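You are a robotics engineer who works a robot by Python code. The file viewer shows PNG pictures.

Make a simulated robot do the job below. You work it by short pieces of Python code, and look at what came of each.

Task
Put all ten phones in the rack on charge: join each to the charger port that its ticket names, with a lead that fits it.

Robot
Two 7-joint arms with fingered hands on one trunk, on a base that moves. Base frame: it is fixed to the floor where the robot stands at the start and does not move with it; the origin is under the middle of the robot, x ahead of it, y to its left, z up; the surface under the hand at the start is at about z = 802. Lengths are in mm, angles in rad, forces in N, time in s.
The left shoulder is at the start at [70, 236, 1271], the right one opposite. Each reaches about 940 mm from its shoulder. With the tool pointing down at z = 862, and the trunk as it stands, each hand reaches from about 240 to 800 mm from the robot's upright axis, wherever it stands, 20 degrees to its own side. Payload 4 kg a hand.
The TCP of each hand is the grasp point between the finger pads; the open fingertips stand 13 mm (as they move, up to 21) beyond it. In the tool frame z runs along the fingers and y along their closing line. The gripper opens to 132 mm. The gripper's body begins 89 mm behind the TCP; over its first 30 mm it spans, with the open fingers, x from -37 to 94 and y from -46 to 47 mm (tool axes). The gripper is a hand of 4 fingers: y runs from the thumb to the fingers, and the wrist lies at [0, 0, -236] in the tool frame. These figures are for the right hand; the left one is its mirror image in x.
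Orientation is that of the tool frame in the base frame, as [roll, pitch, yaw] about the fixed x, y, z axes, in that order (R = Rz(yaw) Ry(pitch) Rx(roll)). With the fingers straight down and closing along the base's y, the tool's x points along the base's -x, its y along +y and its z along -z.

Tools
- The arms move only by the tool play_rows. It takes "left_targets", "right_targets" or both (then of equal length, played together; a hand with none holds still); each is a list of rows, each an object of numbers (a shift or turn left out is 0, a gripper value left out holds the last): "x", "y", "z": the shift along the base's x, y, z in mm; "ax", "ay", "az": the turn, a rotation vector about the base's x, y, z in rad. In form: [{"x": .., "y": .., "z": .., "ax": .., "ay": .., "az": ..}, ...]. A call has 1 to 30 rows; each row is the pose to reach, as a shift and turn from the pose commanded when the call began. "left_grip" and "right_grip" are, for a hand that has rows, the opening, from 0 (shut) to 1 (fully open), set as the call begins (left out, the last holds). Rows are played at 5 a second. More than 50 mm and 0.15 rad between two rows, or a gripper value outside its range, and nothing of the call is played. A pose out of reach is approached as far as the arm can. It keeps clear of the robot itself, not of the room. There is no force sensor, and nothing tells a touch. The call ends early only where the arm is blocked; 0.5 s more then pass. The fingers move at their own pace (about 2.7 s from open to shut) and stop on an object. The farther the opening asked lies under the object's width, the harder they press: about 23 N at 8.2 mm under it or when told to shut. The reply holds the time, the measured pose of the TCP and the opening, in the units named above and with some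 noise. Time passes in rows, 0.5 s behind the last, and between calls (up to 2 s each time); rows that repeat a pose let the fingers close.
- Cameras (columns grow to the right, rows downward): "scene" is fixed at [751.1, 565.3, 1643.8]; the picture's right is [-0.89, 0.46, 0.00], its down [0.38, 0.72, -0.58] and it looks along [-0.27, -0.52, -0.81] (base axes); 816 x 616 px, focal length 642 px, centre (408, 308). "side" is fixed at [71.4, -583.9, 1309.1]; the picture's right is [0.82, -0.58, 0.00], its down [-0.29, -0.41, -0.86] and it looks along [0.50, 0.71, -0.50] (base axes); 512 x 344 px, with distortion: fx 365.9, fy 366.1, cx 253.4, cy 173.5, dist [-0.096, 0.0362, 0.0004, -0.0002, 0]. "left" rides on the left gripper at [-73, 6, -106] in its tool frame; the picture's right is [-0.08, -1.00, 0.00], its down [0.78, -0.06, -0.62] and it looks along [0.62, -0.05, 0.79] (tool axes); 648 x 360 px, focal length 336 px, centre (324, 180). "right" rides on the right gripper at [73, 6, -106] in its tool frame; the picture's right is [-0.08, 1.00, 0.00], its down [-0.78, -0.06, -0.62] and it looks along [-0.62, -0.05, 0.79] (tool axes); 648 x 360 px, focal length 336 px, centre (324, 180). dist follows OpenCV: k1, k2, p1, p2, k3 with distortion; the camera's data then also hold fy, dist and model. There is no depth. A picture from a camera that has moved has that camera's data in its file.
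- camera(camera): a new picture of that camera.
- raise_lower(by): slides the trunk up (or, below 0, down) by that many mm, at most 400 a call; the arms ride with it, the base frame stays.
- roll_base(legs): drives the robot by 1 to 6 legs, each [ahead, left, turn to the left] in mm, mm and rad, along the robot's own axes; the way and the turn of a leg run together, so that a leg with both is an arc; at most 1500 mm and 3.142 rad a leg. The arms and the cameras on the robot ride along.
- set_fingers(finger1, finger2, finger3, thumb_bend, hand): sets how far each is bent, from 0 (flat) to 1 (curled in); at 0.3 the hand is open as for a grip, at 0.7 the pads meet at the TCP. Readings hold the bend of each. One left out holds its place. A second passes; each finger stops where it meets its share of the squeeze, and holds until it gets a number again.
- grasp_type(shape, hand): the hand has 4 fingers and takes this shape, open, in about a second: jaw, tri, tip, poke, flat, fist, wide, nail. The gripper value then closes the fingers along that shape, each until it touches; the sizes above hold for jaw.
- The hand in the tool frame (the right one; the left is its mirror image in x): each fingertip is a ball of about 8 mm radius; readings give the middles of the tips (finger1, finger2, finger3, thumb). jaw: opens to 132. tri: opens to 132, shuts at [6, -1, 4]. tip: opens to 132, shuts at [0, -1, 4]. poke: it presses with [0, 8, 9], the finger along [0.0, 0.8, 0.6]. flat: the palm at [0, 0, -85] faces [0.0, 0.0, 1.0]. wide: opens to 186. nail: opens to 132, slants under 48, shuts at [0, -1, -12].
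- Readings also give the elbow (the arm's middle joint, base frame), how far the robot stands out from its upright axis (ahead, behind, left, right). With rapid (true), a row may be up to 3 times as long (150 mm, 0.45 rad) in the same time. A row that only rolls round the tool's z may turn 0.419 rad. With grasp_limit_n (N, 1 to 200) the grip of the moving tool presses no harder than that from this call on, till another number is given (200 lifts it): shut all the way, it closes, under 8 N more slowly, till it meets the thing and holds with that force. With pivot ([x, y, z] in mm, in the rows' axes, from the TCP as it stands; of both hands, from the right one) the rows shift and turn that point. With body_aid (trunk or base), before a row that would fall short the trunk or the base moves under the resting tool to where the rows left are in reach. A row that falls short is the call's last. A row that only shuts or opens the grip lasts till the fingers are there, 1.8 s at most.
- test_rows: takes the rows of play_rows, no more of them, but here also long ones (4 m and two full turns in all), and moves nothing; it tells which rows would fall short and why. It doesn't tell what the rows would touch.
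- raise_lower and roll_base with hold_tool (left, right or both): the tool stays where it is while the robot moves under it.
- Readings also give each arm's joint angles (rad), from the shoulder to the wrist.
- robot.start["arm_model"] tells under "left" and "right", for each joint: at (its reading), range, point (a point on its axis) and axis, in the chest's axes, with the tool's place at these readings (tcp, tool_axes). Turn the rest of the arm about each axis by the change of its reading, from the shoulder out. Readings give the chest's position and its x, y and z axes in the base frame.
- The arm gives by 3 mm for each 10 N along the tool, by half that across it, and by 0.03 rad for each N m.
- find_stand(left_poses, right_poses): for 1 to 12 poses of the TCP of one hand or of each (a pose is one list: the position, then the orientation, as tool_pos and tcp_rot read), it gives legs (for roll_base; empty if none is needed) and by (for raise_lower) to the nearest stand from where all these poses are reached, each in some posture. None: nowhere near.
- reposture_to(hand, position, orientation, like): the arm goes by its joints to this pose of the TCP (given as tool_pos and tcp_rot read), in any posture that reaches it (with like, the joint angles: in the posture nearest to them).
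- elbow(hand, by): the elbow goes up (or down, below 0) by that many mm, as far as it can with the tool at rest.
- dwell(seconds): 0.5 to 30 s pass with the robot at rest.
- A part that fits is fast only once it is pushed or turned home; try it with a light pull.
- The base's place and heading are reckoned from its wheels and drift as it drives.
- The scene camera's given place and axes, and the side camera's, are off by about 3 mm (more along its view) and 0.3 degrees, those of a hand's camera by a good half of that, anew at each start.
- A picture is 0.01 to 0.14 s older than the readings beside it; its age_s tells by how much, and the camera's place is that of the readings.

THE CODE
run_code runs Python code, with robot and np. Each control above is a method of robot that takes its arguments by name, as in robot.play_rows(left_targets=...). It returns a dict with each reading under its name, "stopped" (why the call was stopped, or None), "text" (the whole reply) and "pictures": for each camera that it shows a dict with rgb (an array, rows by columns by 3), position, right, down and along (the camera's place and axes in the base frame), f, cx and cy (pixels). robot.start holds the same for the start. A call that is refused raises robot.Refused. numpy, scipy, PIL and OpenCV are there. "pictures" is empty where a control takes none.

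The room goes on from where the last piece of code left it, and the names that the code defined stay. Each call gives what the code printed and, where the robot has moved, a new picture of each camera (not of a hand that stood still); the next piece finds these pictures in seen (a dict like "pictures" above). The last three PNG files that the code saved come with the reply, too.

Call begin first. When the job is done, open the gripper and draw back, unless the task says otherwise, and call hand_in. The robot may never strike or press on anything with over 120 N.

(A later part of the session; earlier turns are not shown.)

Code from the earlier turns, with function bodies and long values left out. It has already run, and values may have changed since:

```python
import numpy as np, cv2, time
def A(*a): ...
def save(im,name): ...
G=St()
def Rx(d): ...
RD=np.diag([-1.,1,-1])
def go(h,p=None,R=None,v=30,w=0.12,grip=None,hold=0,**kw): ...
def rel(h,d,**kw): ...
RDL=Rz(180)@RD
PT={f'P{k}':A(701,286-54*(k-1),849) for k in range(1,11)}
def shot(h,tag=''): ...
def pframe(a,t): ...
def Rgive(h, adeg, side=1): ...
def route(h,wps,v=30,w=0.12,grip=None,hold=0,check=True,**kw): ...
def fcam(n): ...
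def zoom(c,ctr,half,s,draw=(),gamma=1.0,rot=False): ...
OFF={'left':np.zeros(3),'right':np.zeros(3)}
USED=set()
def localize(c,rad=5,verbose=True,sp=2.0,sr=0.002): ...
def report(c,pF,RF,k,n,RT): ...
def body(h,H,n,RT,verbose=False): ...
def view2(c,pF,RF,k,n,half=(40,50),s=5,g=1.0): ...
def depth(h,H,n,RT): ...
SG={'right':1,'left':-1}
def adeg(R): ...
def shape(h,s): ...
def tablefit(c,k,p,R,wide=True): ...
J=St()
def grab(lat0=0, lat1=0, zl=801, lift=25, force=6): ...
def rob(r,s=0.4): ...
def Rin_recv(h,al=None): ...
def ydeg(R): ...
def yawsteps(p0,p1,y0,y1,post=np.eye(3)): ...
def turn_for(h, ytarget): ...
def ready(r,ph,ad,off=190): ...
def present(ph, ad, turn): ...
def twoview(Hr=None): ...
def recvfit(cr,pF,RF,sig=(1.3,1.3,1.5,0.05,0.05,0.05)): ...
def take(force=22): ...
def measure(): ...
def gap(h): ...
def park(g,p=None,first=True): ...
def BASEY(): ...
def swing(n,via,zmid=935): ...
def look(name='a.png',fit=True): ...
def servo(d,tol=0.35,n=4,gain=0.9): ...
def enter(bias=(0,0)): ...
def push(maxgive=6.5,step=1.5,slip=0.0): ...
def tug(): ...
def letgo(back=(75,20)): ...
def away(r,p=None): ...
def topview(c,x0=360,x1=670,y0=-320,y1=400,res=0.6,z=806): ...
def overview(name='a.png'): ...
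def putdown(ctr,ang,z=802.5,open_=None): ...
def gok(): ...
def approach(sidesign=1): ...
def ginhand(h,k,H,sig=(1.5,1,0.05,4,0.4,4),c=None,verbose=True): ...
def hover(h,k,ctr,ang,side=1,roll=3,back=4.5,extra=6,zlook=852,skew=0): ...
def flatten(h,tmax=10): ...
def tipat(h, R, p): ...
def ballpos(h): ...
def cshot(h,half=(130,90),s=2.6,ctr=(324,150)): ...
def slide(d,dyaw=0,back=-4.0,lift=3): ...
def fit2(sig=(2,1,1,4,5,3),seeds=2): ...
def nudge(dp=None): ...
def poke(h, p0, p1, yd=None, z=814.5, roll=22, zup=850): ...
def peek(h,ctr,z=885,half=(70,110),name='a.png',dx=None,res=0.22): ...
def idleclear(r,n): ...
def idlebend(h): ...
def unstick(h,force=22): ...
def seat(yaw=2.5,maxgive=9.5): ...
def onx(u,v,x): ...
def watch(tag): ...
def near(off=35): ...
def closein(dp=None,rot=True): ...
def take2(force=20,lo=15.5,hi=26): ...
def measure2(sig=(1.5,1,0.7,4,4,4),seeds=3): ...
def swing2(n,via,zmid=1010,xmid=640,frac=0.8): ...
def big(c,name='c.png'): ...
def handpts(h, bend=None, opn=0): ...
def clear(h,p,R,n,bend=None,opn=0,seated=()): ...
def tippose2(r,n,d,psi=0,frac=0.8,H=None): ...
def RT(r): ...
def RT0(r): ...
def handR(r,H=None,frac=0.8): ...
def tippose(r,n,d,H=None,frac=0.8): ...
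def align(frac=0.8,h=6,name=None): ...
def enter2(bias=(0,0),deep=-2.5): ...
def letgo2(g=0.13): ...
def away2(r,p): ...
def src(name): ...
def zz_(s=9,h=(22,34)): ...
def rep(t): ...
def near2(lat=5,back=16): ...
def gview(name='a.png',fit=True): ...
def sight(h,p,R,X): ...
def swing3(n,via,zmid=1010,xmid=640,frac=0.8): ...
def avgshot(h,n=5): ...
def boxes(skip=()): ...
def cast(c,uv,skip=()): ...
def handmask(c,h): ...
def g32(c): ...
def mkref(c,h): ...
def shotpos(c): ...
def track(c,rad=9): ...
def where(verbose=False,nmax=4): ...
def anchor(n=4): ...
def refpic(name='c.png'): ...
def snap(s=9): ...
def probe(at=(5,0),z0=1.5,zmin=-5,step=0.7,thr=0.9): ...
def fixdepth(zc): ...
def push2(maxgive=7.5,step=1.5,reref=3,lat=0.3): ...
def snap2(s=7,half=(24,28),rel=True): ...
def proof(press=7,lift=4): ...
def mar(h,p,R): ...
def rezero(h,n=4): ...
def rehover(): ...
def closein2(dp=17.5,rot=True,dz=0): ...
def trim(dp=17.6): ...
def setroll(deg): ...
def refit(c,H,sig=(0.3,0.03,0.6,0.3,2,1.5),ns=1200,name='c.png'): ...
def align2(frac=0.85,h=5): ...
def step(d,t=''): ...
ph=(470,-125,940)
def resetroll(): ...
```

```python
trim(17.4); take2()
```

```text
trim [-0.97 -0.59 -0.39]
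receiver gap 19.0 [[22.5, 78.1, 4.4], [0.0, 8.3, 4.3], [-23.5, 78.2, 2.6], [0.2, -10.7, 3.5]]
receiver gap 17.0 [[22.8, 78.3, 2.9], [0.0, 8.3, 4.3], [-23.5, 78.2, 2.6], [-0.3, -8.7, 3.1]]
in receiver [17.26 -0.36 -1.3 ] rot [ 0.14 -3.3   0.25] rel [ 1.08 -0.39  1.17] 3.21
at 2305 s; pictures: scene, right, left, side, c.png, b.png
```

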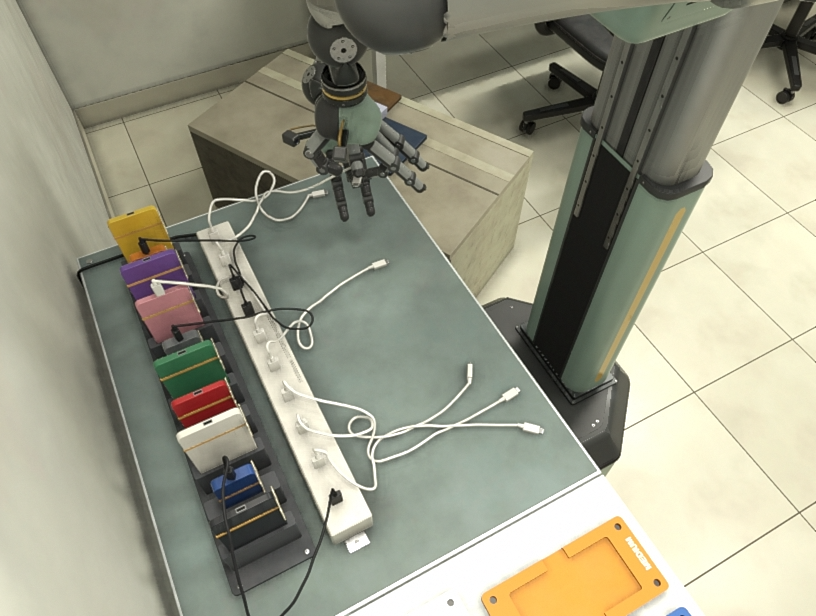

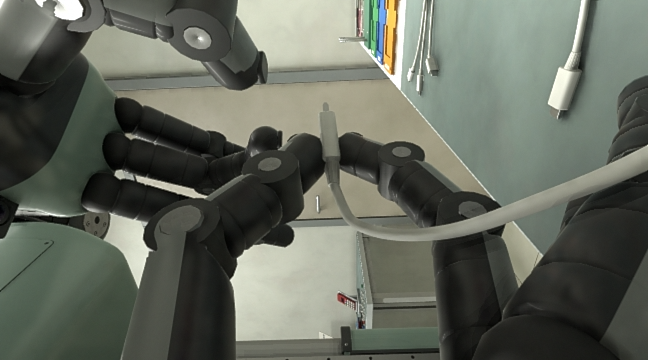

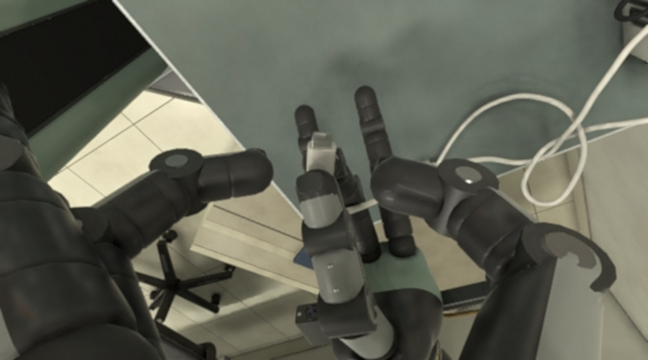

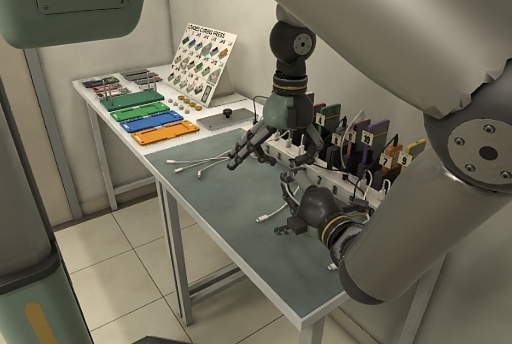

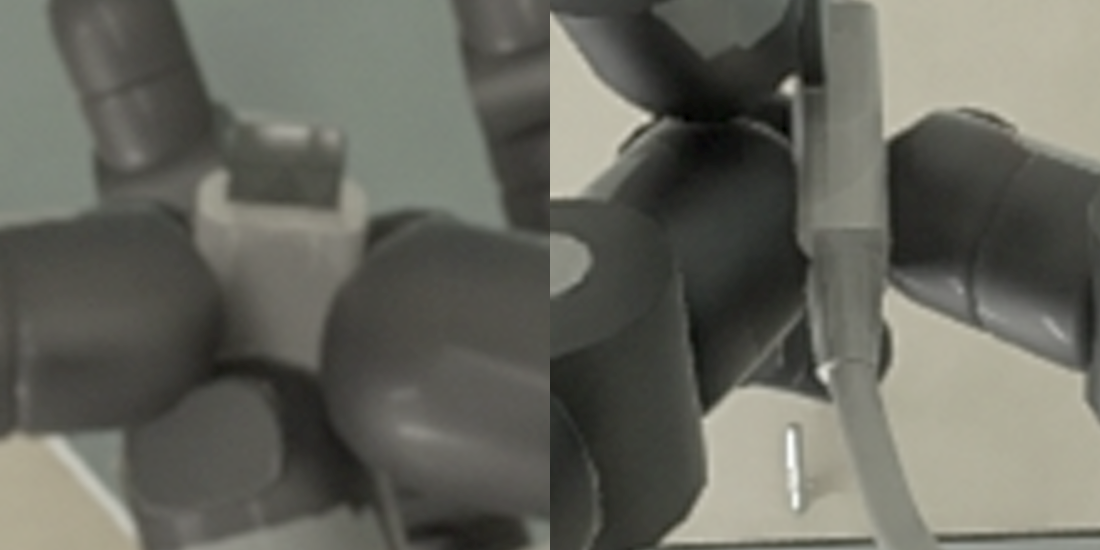

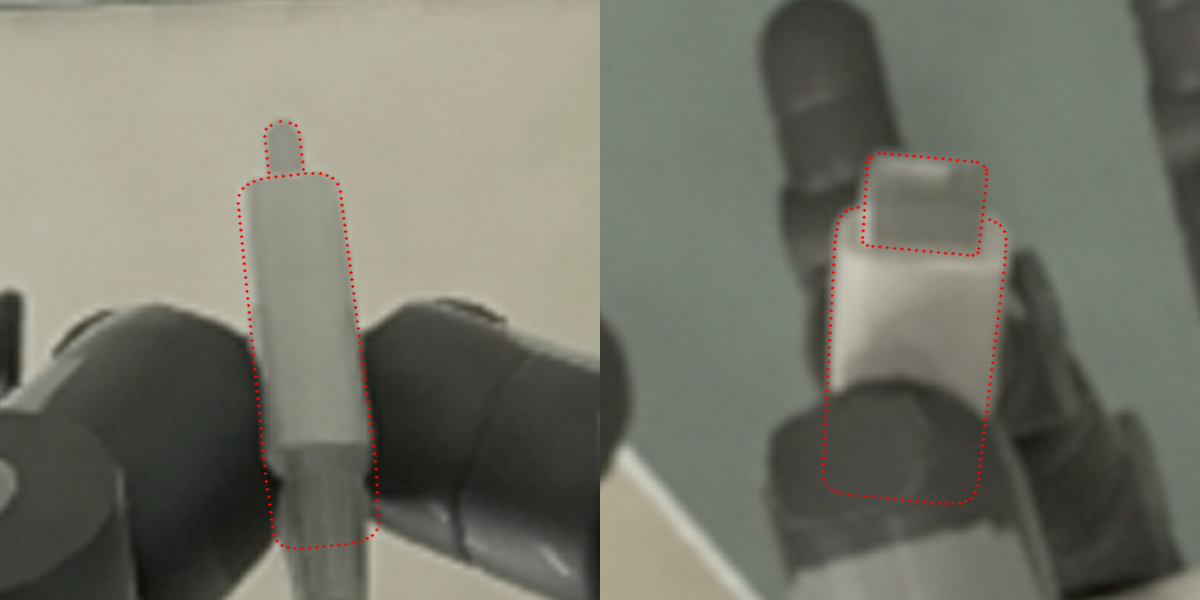

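```python
setroll(0.5)
park('left',(480,300,1030))
J.psi=0; J.ref=None; r='right'; n='yellow'; J.n=n
p,R=tippose(r,n,(0,0,-7.5)); print(clear(r,p+OFF[r],R,n,None,0),clear(r,p+OFF[r],R,n,0.02,5),G.last['right_bend'],mar(r,p,R))
swing3(n,[(-6,0,60),(-2,0,25)])
look(); big(J.c)
```

```text
[(4.5, 'purple', 'f1'), (8.0, 'yellow', 'f2'), (20.8, 'Tpurple', 'f1')] [(3.9, 'purple', 'f1'), (10.1, 'yellow', 'f2'), (20.3, 'Tpurple', 'f1')] [0.02, 0.69, 0.02, 0.7] (0.41, [0.42, 0.01, 0.04, 1.47, -0.52, -1.45, -1.09])
loc yellow:0.1 purple:0.1 d [1.42 2.32 0.78] [-0.08 -0.02  0.07]
fit [ 0.   -0.   -0.12 -0.13 -1.83 -0.76] 3.95
tip-socket [-1.35 -0.72 25.16] tilt [-2.8   0.78 -0.02]
at 2327 s; pictures: scene, right, left, side, a.png, c.png
```

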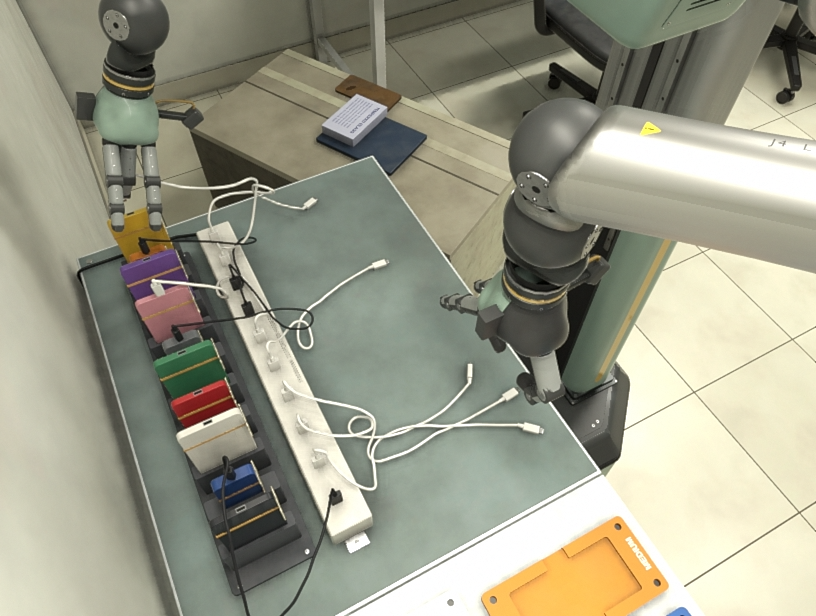

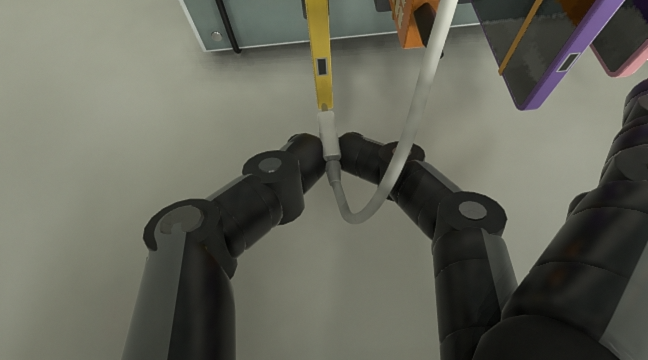

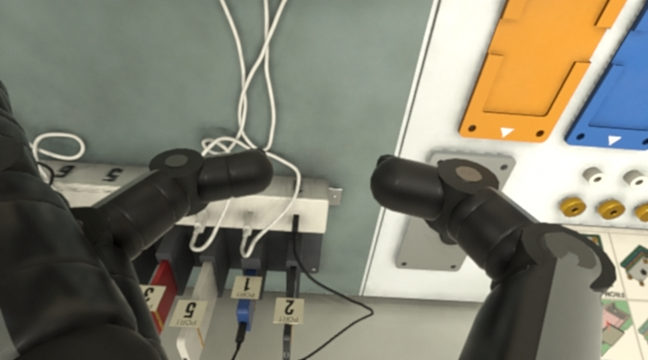

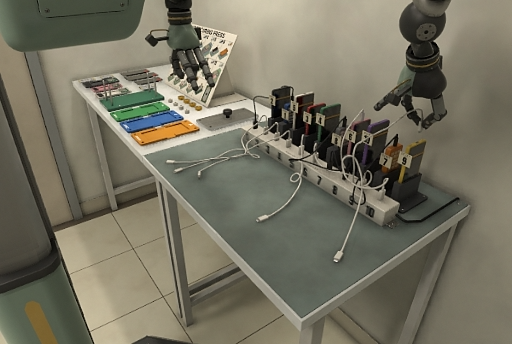

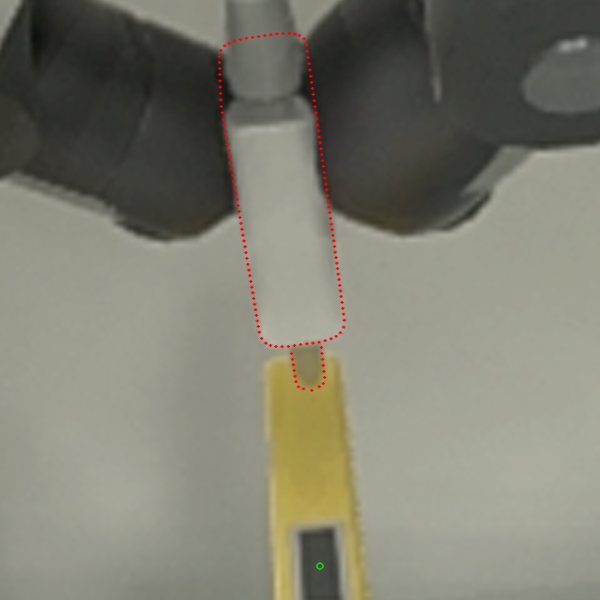

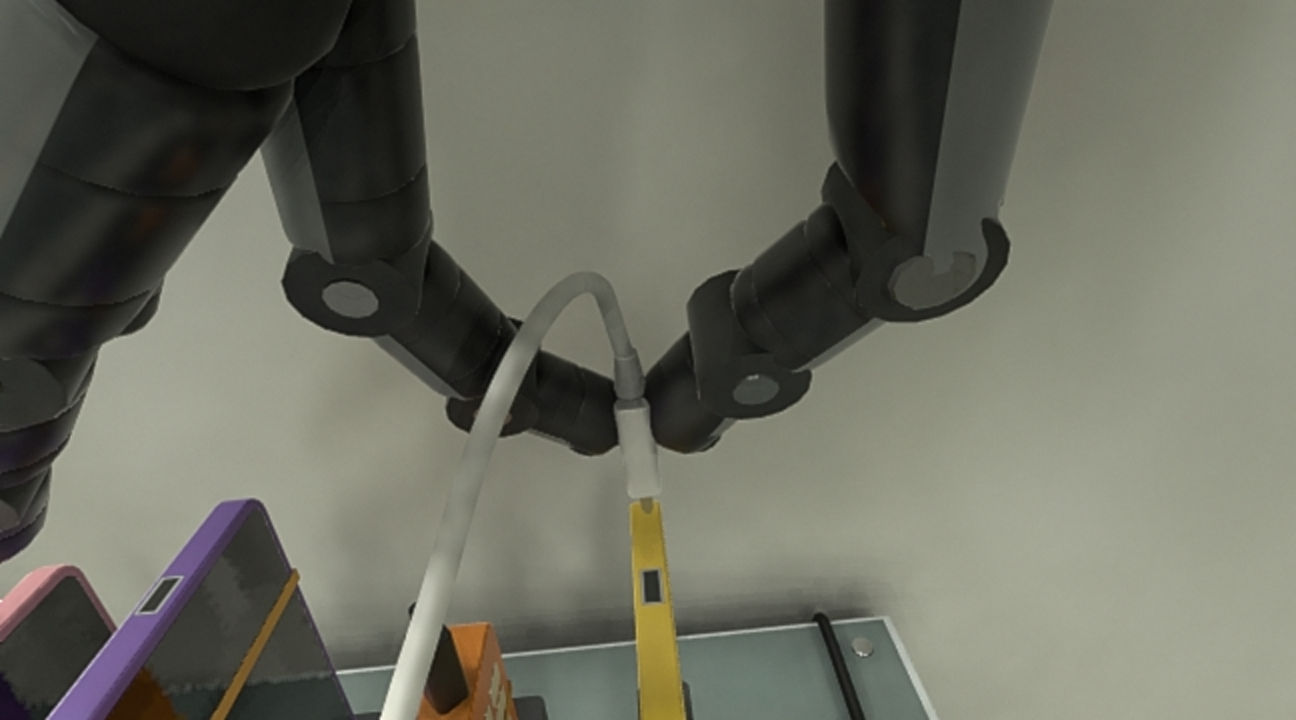

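```python
J.H=J.Hn; where(); servo(A(0,0,10),n=2,tol=0.6); look(None)
align(frac=0.85,h=5,name='c.png'); print(clear(r,*J.c['loc'],n,None,0)); anchor(1)
zc=probe(at=(12,0),z0=2); print(zc)
```

```text
at [ 0.26 -0.3  10.43] lag [0.73 3.37 0.08] n 2
loc yellow:0.1 purple:0.1 d [-1.36  3.62  0.05] [-0.06  0.    0.07]
fit [ 0.   -0.   -0.01 -0.45  0.02 -0.3 ] 3.97
tip-socket [ 0.14 -0.28 10.43] tilt [-2.75  1.11  0.43]
loc yellow:0.1 purple:0.1 d [ 0.24  1.92 -0.02] [-0.17 -0.01  0.11]
fit [ 0.   -0.   -0.06 -0.48 -0.22  0.47] 4.25
tip-socket [-0.2  -0.36  5.82] tilt [-0.98 -0.33  0.57]
[(20.2, 'purple', 'f1'), (20.8, 'yellow', 'thumb'), (36.1, 'Tpurple', 'f1')]
loc yellow:0.1 purple:0.1 d [ 0.24  1.92 -0.02] [-0.17 -0.01  0.11]
anchor sd [0. 0. 0.] features 27
[-0.22 -0.37  5.8 ] 25
at [12.62  0.13  5.5 ] lag [1.53 3.91 0.31] n 7
at [12.76  0.54  1.37] lag [ 1.26  4.14 -0.15] n 7
[12.58  0.12  0.59] give [-0.15 -0.05 -0.21] 7
[11.99 -0.75  0.6 ] give [-0.75 -0.94  0.49] 7
[12.13  0.21  0.44] give [-0.61  0.02  1.04] 7
0.44407027274894517
at 2339 s; pictures: scene, right, side, c.png, b.png
```

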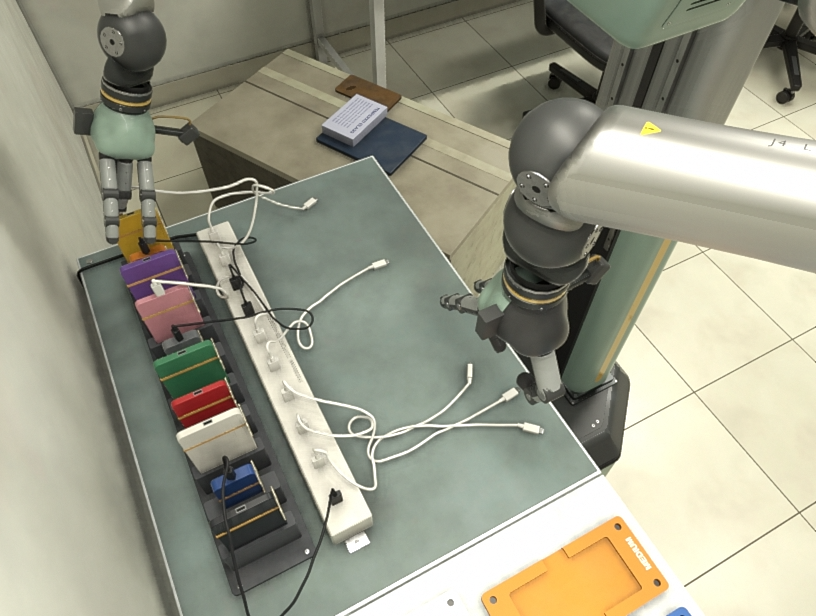

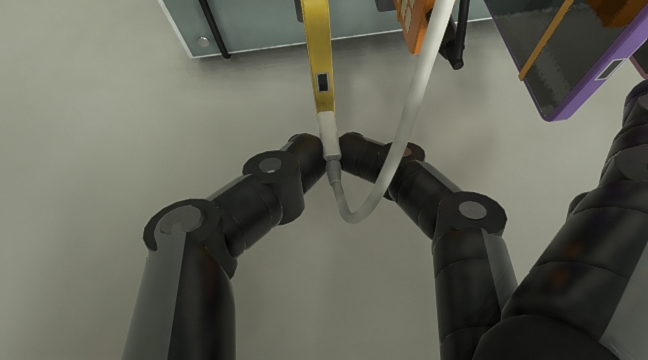

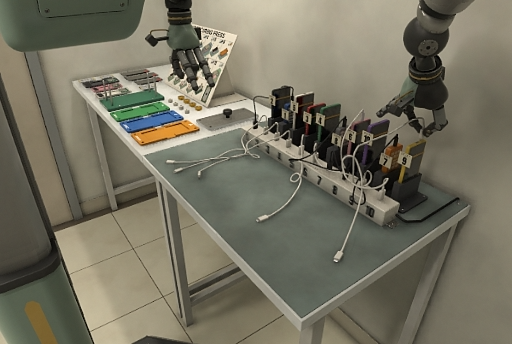

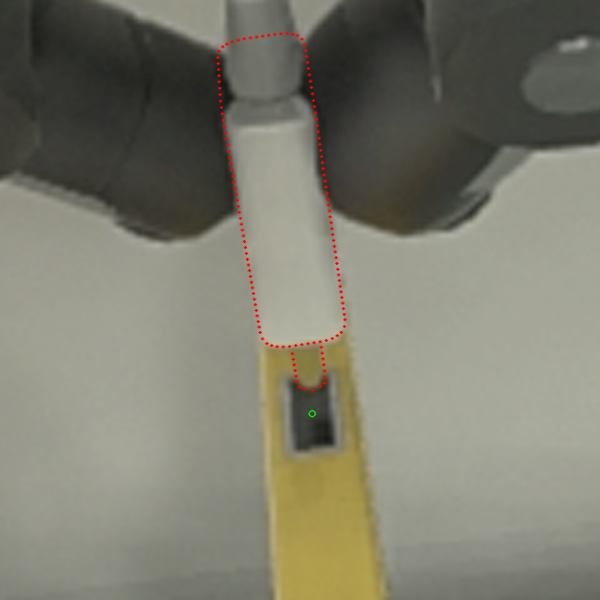

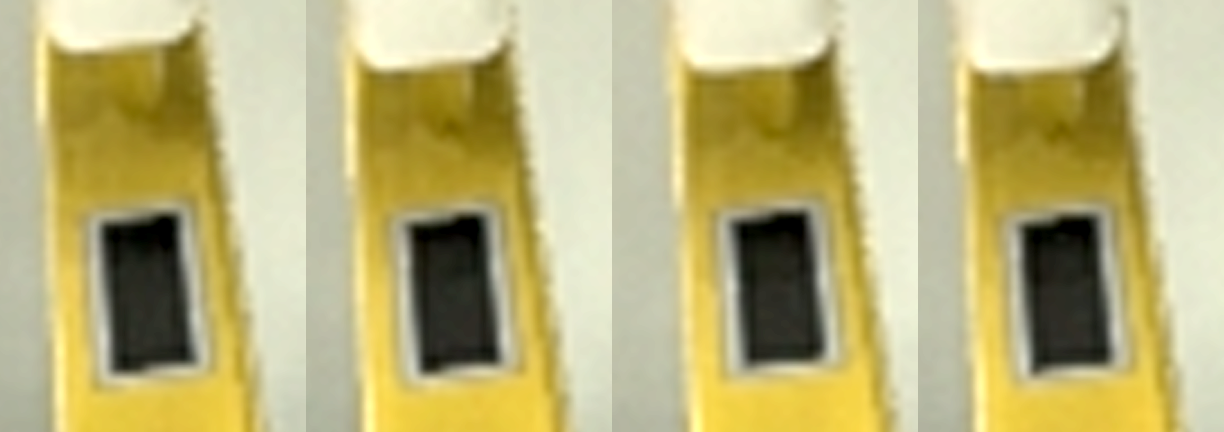

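```python
fixdepth(0.4); servo(A(J.e[0],J.e[1],2.5),n=1); J.ims=[]; enter2(bias=(-0.2,0))
```

```text
shifted [ 0.51  0.01 -0.4 ] now [12.72 -0.09  2.31]
at [12.72 -0.09  2.31] lag [ 0.72  3.5  -0.24] n 7
at [-0.75  0.02  2.3 ] lag [1.19 3.41 0.46] n 13
at [-0.44 -0.16  0.38] lag [0.95 2.96 0.88] n 11
in  [-0.38 -0.06 -0.79] give [-0.37 -0.47  0.64] n 11
in  [ 0.63  0.51 -1.05] give [0.62 0.13 1.8 ] n 13
at 2346 s; pictures: scene, right, side, a.png
```

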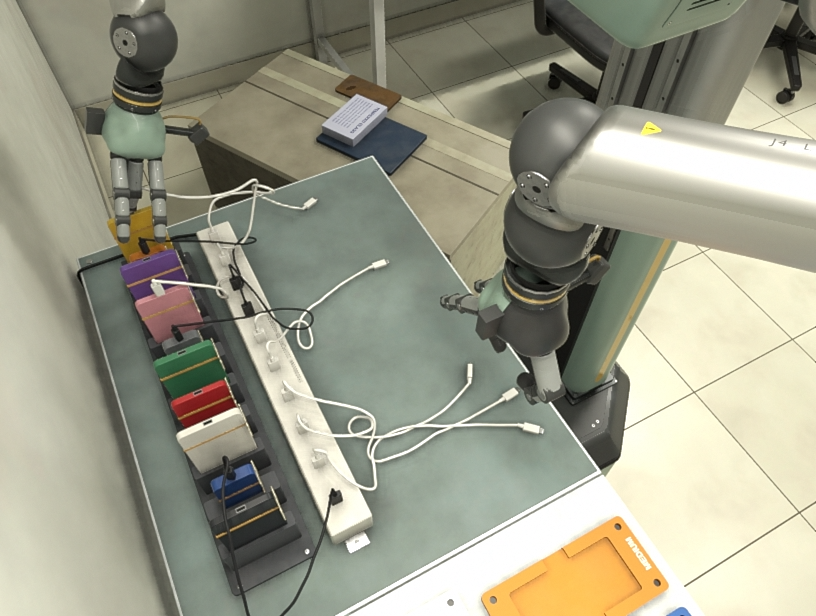

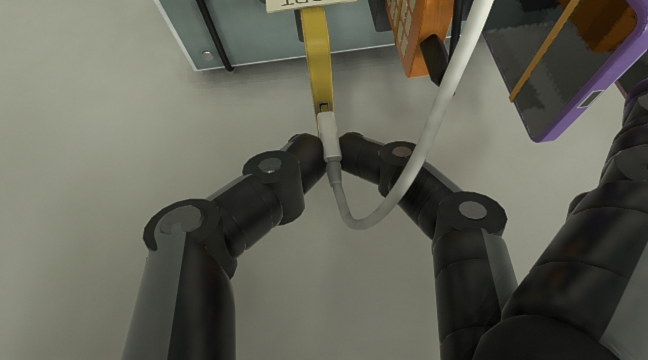

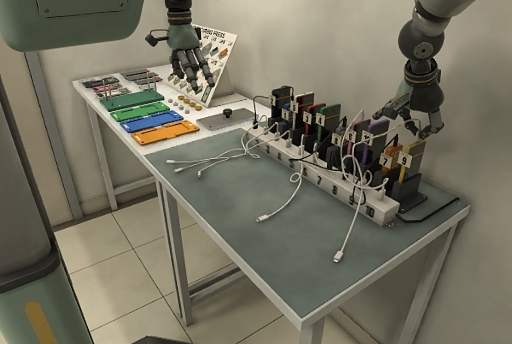

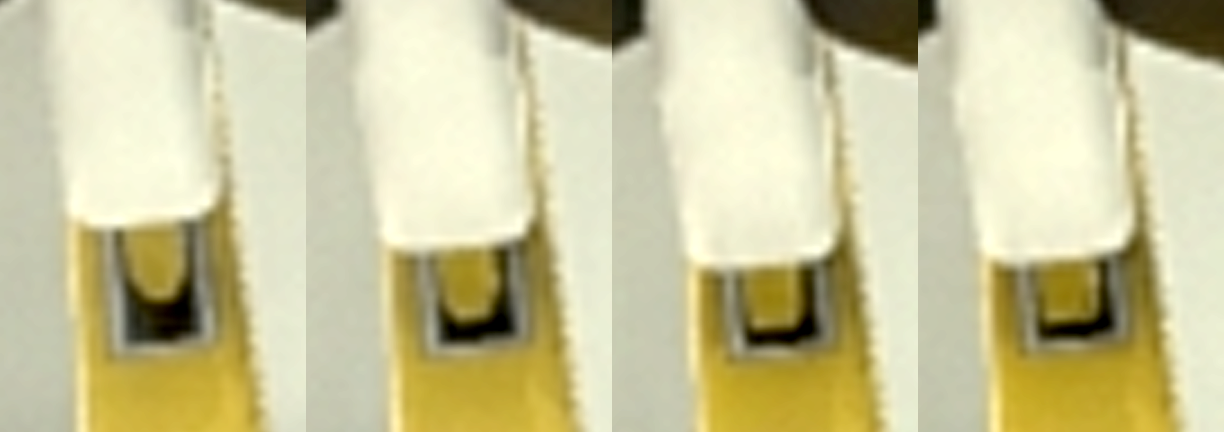

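```python
mkref(J.c,'right'); ok=push2(lat=0.15,step=1.3,maxgive=7.5); print(ok)
if ok: proof(6,3.5)
```

```text
push [ 0.27  0.21 -1.64] give 2.5 14
push [ 0.19  0.73 -2.22] give 3.2 16
push [-0.01  0.57 -2.61] give 4.1 14
push [ 0.75  0.99 -3.16] give 4.9 15
push [ 0.64  0.92 -3.67] give 5.7 16
push [ 0.63  0.39 -6.6 ] give 4.0 13
push [ 0.93  0.66 -7.15] give 4.8 13
push [ 1.15  0.28 -7.35] give 5.9 13
relaxed [ 0.25 -0.88 -6.61] give [ 0.87 -0.54  0.75]
True
now [ 0.25 -0.89 -6.61] give [ 0.86 -0.54  0.75] 15
press [ 0.84 -0.92 -7.26] give [ 1.34 -0.63  6.09] 12
back [ 0.27 -0.82 -6.51] give [ 0.92 -0.45  0.85] 12
up [ 0.15 -1.25 -3.89] give [ 0.82 -0.88 -0.02] 14
rest [ 0.24 -0.29 -6.44] give [0.92 0.09 0.93] 13
at 2362 s; pictures: scene, right, side, b.png, a.png
```

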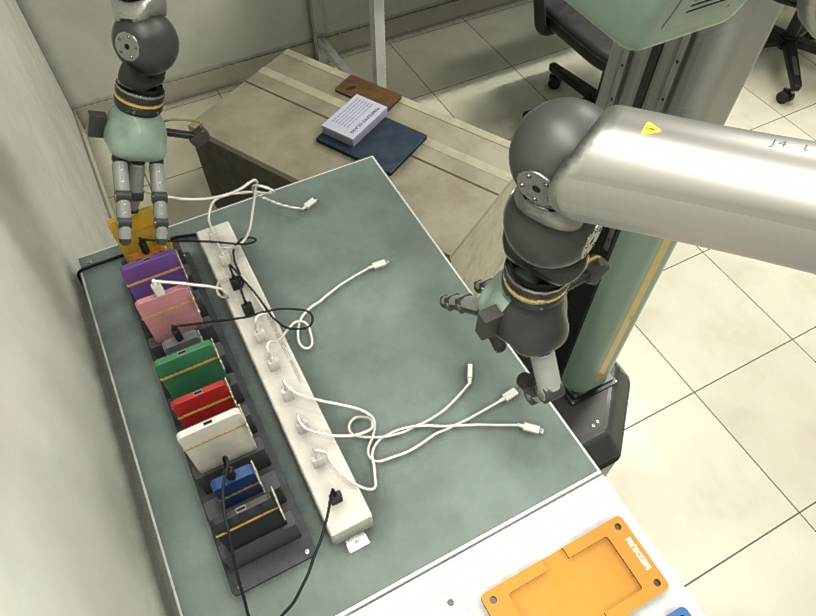

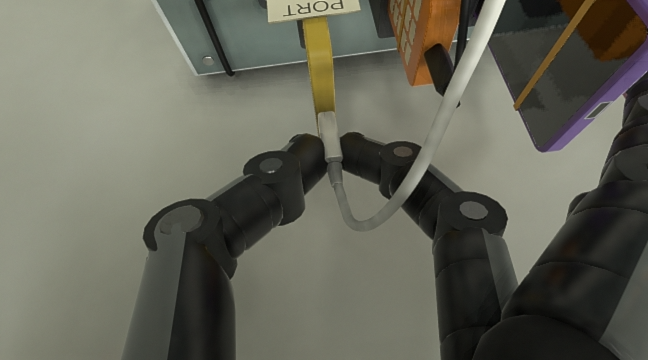

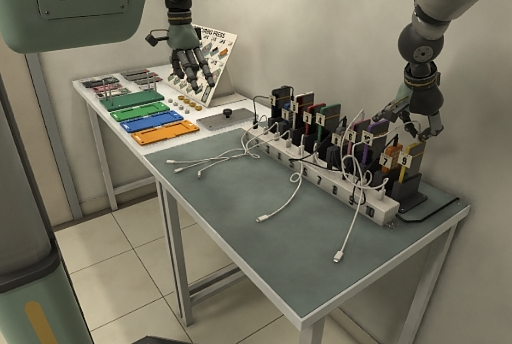

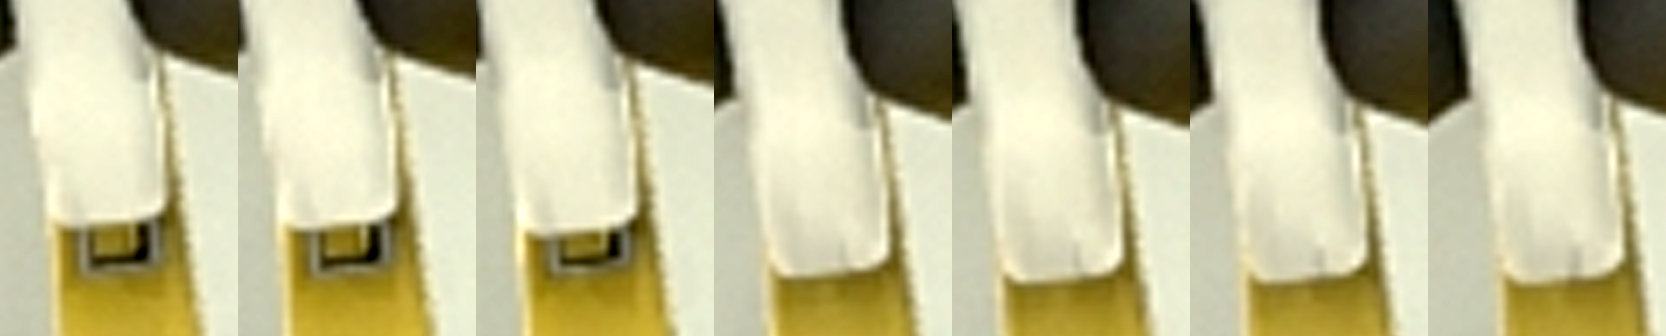

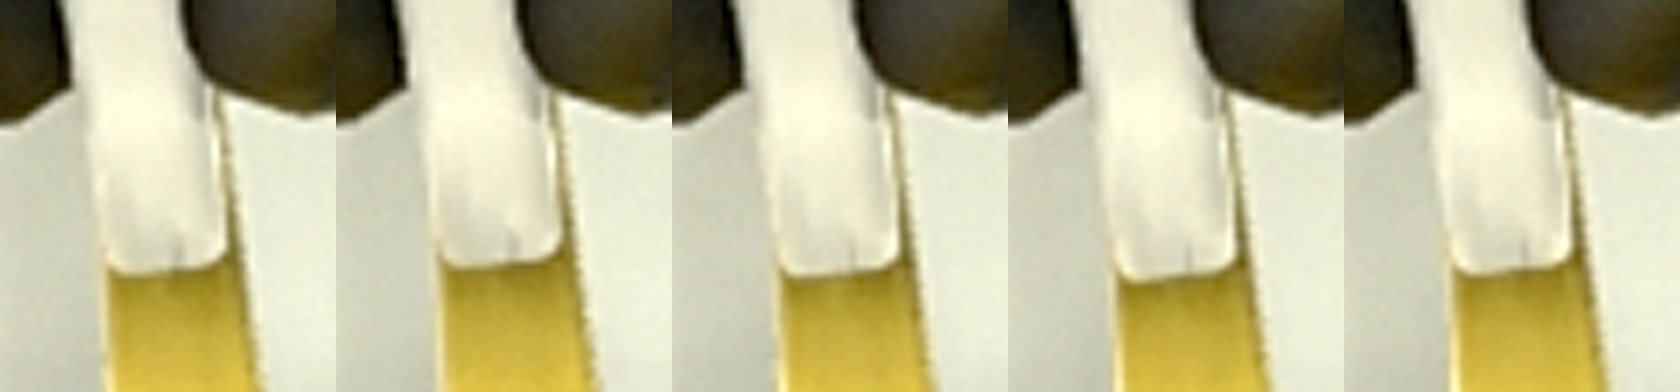

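```python
open('lib20.py','a').write('''
def letgo3(g=0.13):
    r=J.r; J.ref=None; go(r,grip=g,hold=4)
    rel(r,A(-3,0,24),v=6,hold=1); c=localize(shot(r),verbose=False); k=J.k
    im=zoom(c,PT[J.n]+A(0,0,10),(50,45),6,[('plug',k+'_b',PT[J.n],RT(r))],rot=True,gamma=0.75); im2=zoom(c,PT[J.n]+A(0,0,10),(50,45),6,rot=True,gamma=0.75)
    USED.add(J.n); save(np.hstack([im,im2]),'c.png'); rel(r,A(-5,0,55),v=10); rel(r,A(-50,0,15),v=15,hold=1)
''')
exec(open('lib20.py').read()[open('lib20.py').read().index('def letgo3'):])
letgo3()
route('right',[(A(600,-230,1060),RD)],v=25,hold=1); shape('right','nail')
c=peek('right',(500,-230),z=930,half=(110,110),name='a.png',res=0.25)
```

```text
at 2374 s; pictures: scene, right, side, c.png, a.png
```

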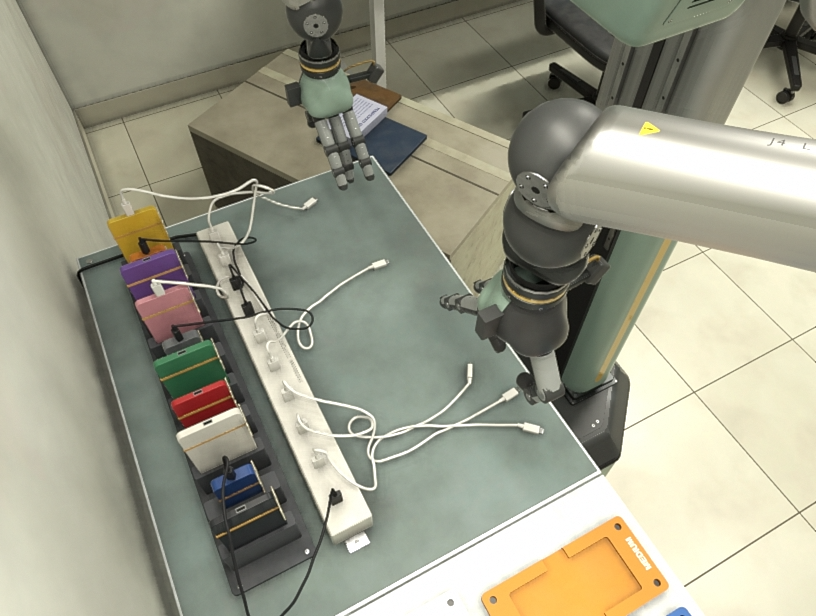

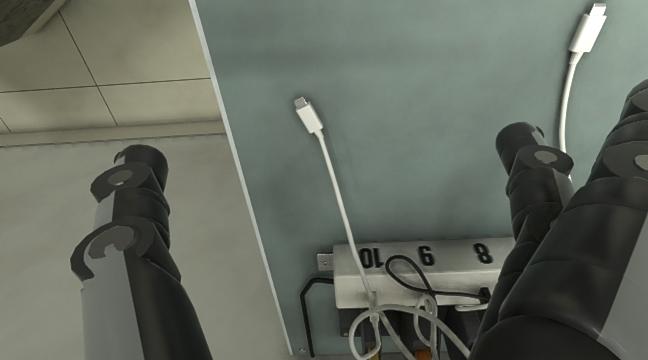

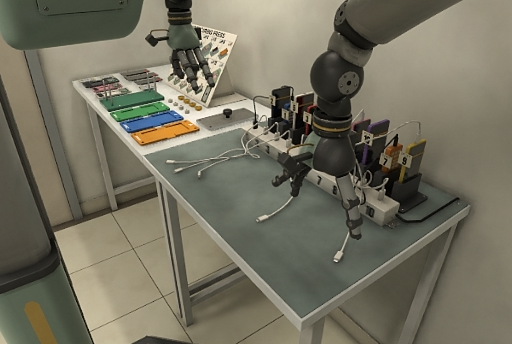

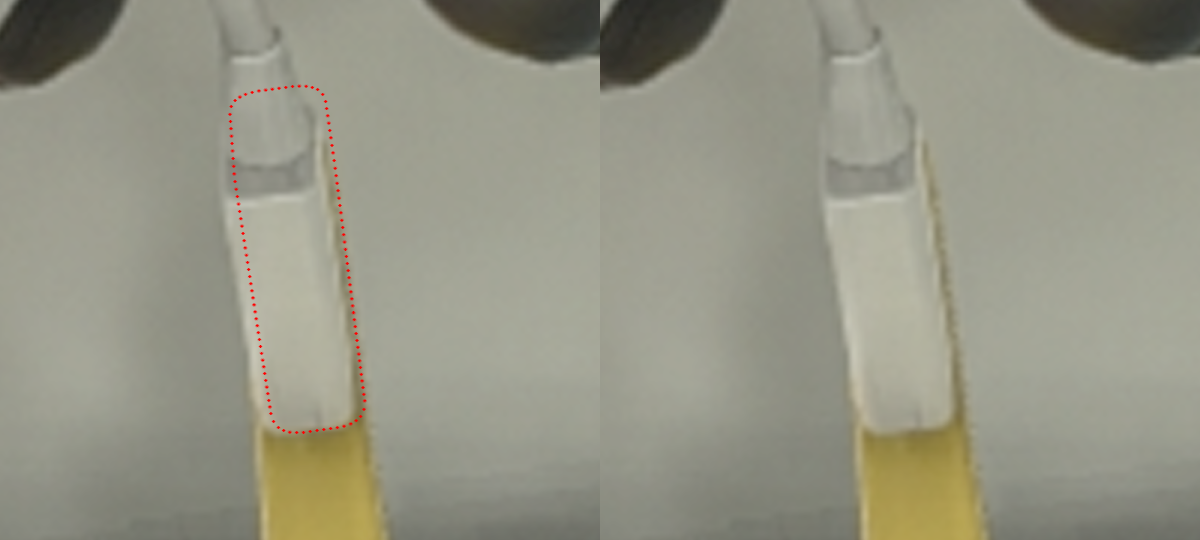

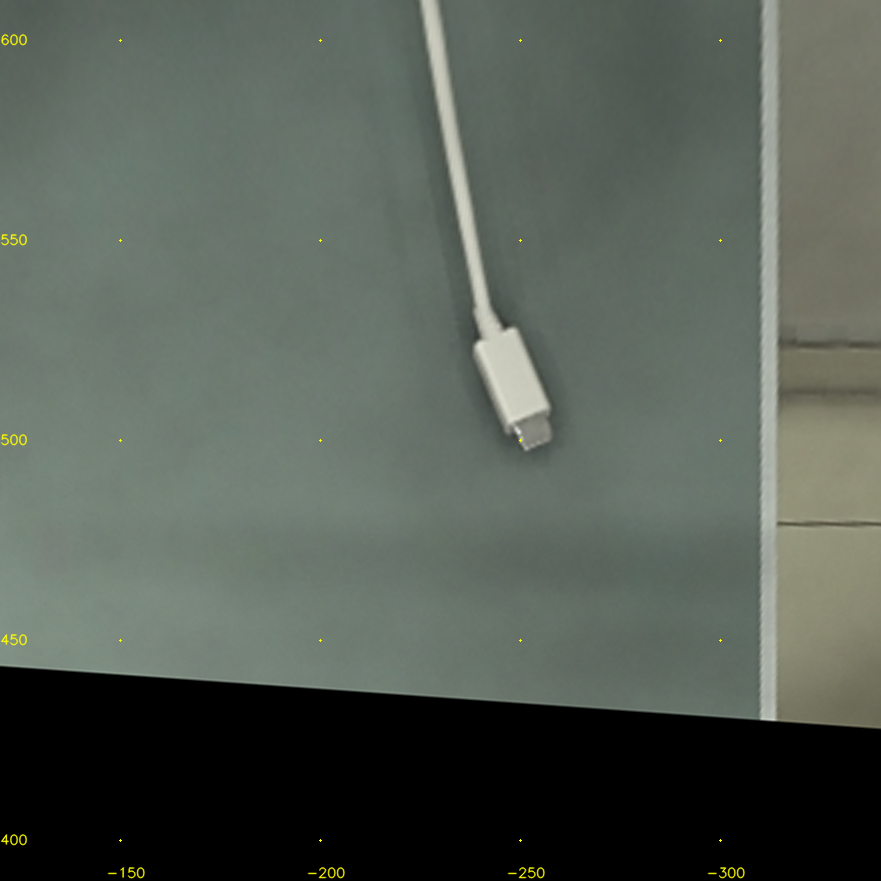

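```python
try: hover('right','c',(515,-248),205,side=1,roll=3,back=6,extra=6)
except RuntimeError as e: print(e)
print(J.err)
```

```text
look [ 505.35 -251.08  804.01] 202.34632263944465 7.11
hover [ 505.31 -251.59  804.03] 202.62822559326852 6.53 [ 0.23  0.4   0.   -0.5  -0.14  0.28]
[-0.7 -1.1  0.4]
at 2379 s; pictures: scene, right, side, a.png
```

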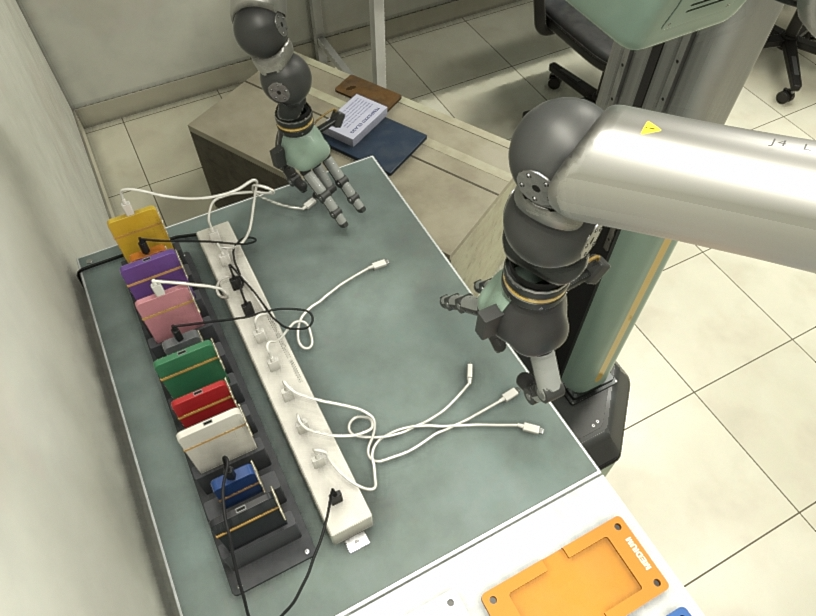

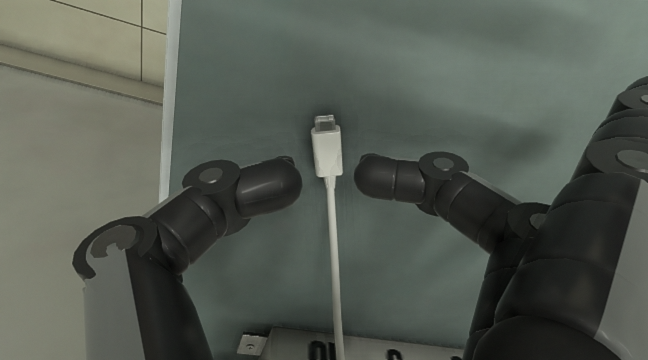

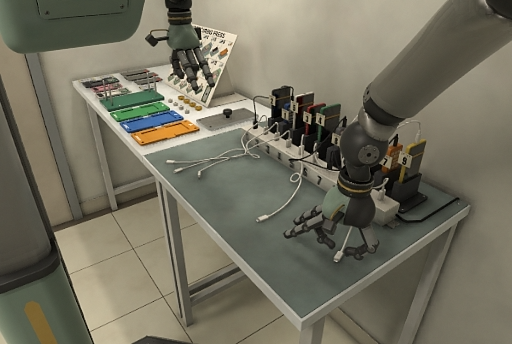

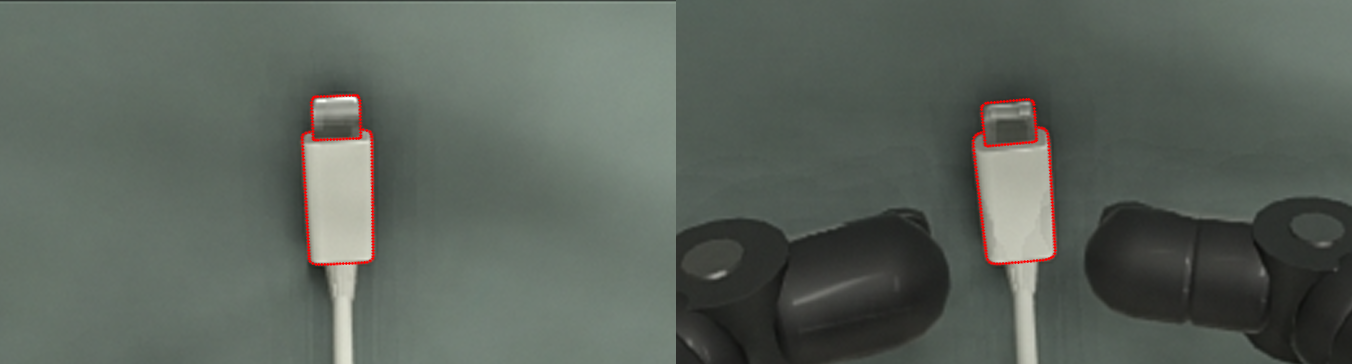

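```python
print(mar('left',A(484,-126,802),Rgive('left',155,1)))
rehover(); grab(); print(gok())
if gok():
    putdown((490,-128),155); rel('right',A(-30,-40,70),v=20,hold=1); overview('c.png')
```

```text
(0.14, [1.1, -0.26, -2.03, 1.13, -1.08, -0.27, 1.0])
hover [ 505.27 -251.69  804.02] 202.58798804656064 6.61 [ 0.08  0.09  0.   -0.42 -0.09 -0.04]
err [-0.45 -0.72  0.5 ]
landed z 800.9
closed 8.8 z 800.7
in giver [ 6.01 -1.28 -1.54] rot [-4.05 -0.41  0.53] 4.27 w 6.4
True
at 2407 s; pictures: scene, right, side, a.png, b.png, c.png
```

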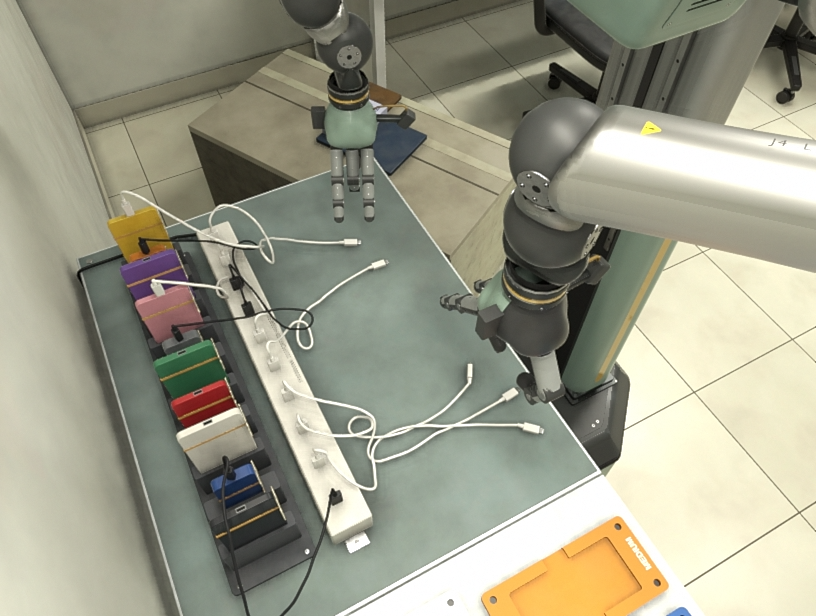

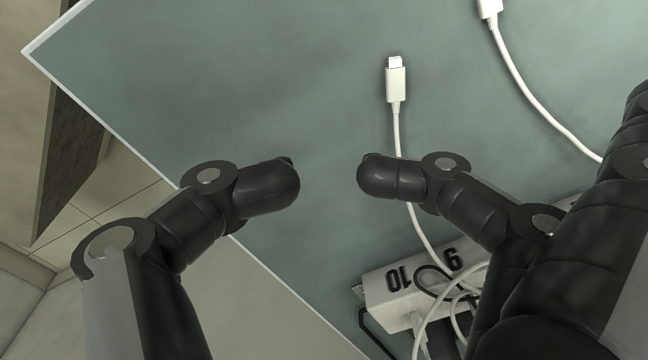

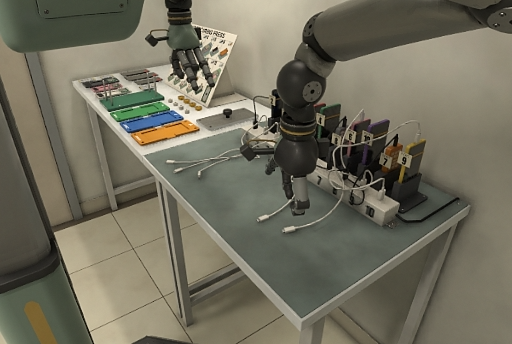

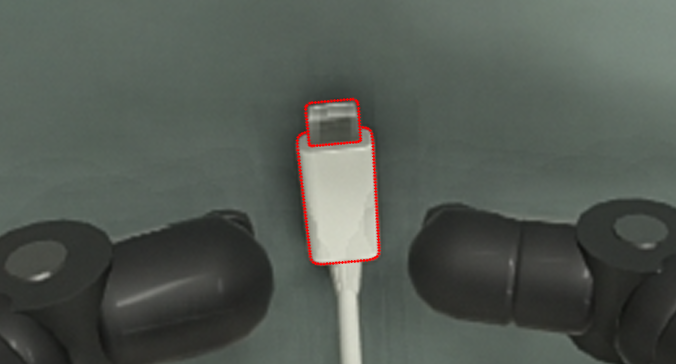

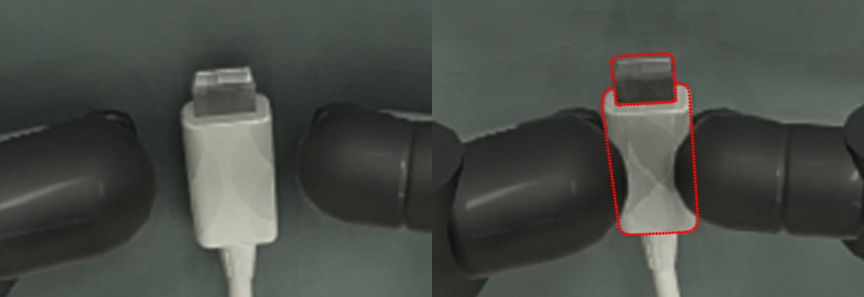

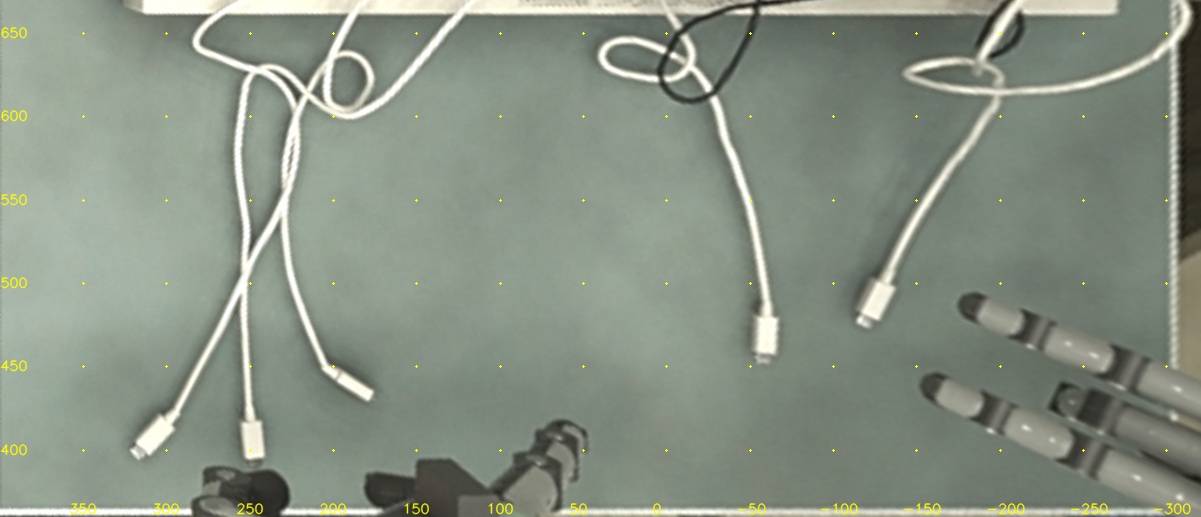

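```python
route('right',[(A(480,-340,1030),RD)],v=30,hold=1)
save(np.hstack([zoom(fcam('side'),A(650,-170,870),(70,70),6),zoom(fcam('scene'),A(680,-170,870),(105,105),4)]),'c.png')
route('left',[(A(490,40,960),RDL)],v=30)
try: hover('left','c',(490,-128),152,side=1,roll=3,back=5.2,extra=6)
except RuntimeError as e: print(e)
print(J.err)
if J.s>4: rehover(); grab(); print(gok())
```

```text
look [ 480.31 -121.99  803.98] 157.27668241484645 6.14
hover [ 480.61 -122.92  804.  ] 156.30570877065227 4.99 [-0.64  0.92  0.01  0.04  0.04 -0.97]
[-0.8   2.49  0.4 ]
hover [ 479.74 -122.94  804.  ] 156.53337489084387 5.16 [0.79 0.32 0.01 0.86 0.08 0.23]
err [-1.87  1.91 -0.2 ]
landed z 800.5
closed 8.2 z 802.9
in giver [-5.22 -1.73 -1.51] rot [1.73 0.41 0.55] 3.66 w 6.4
True
at 2425 s; pictures: scene, right, left, side, c.png, a.png, b.png
```

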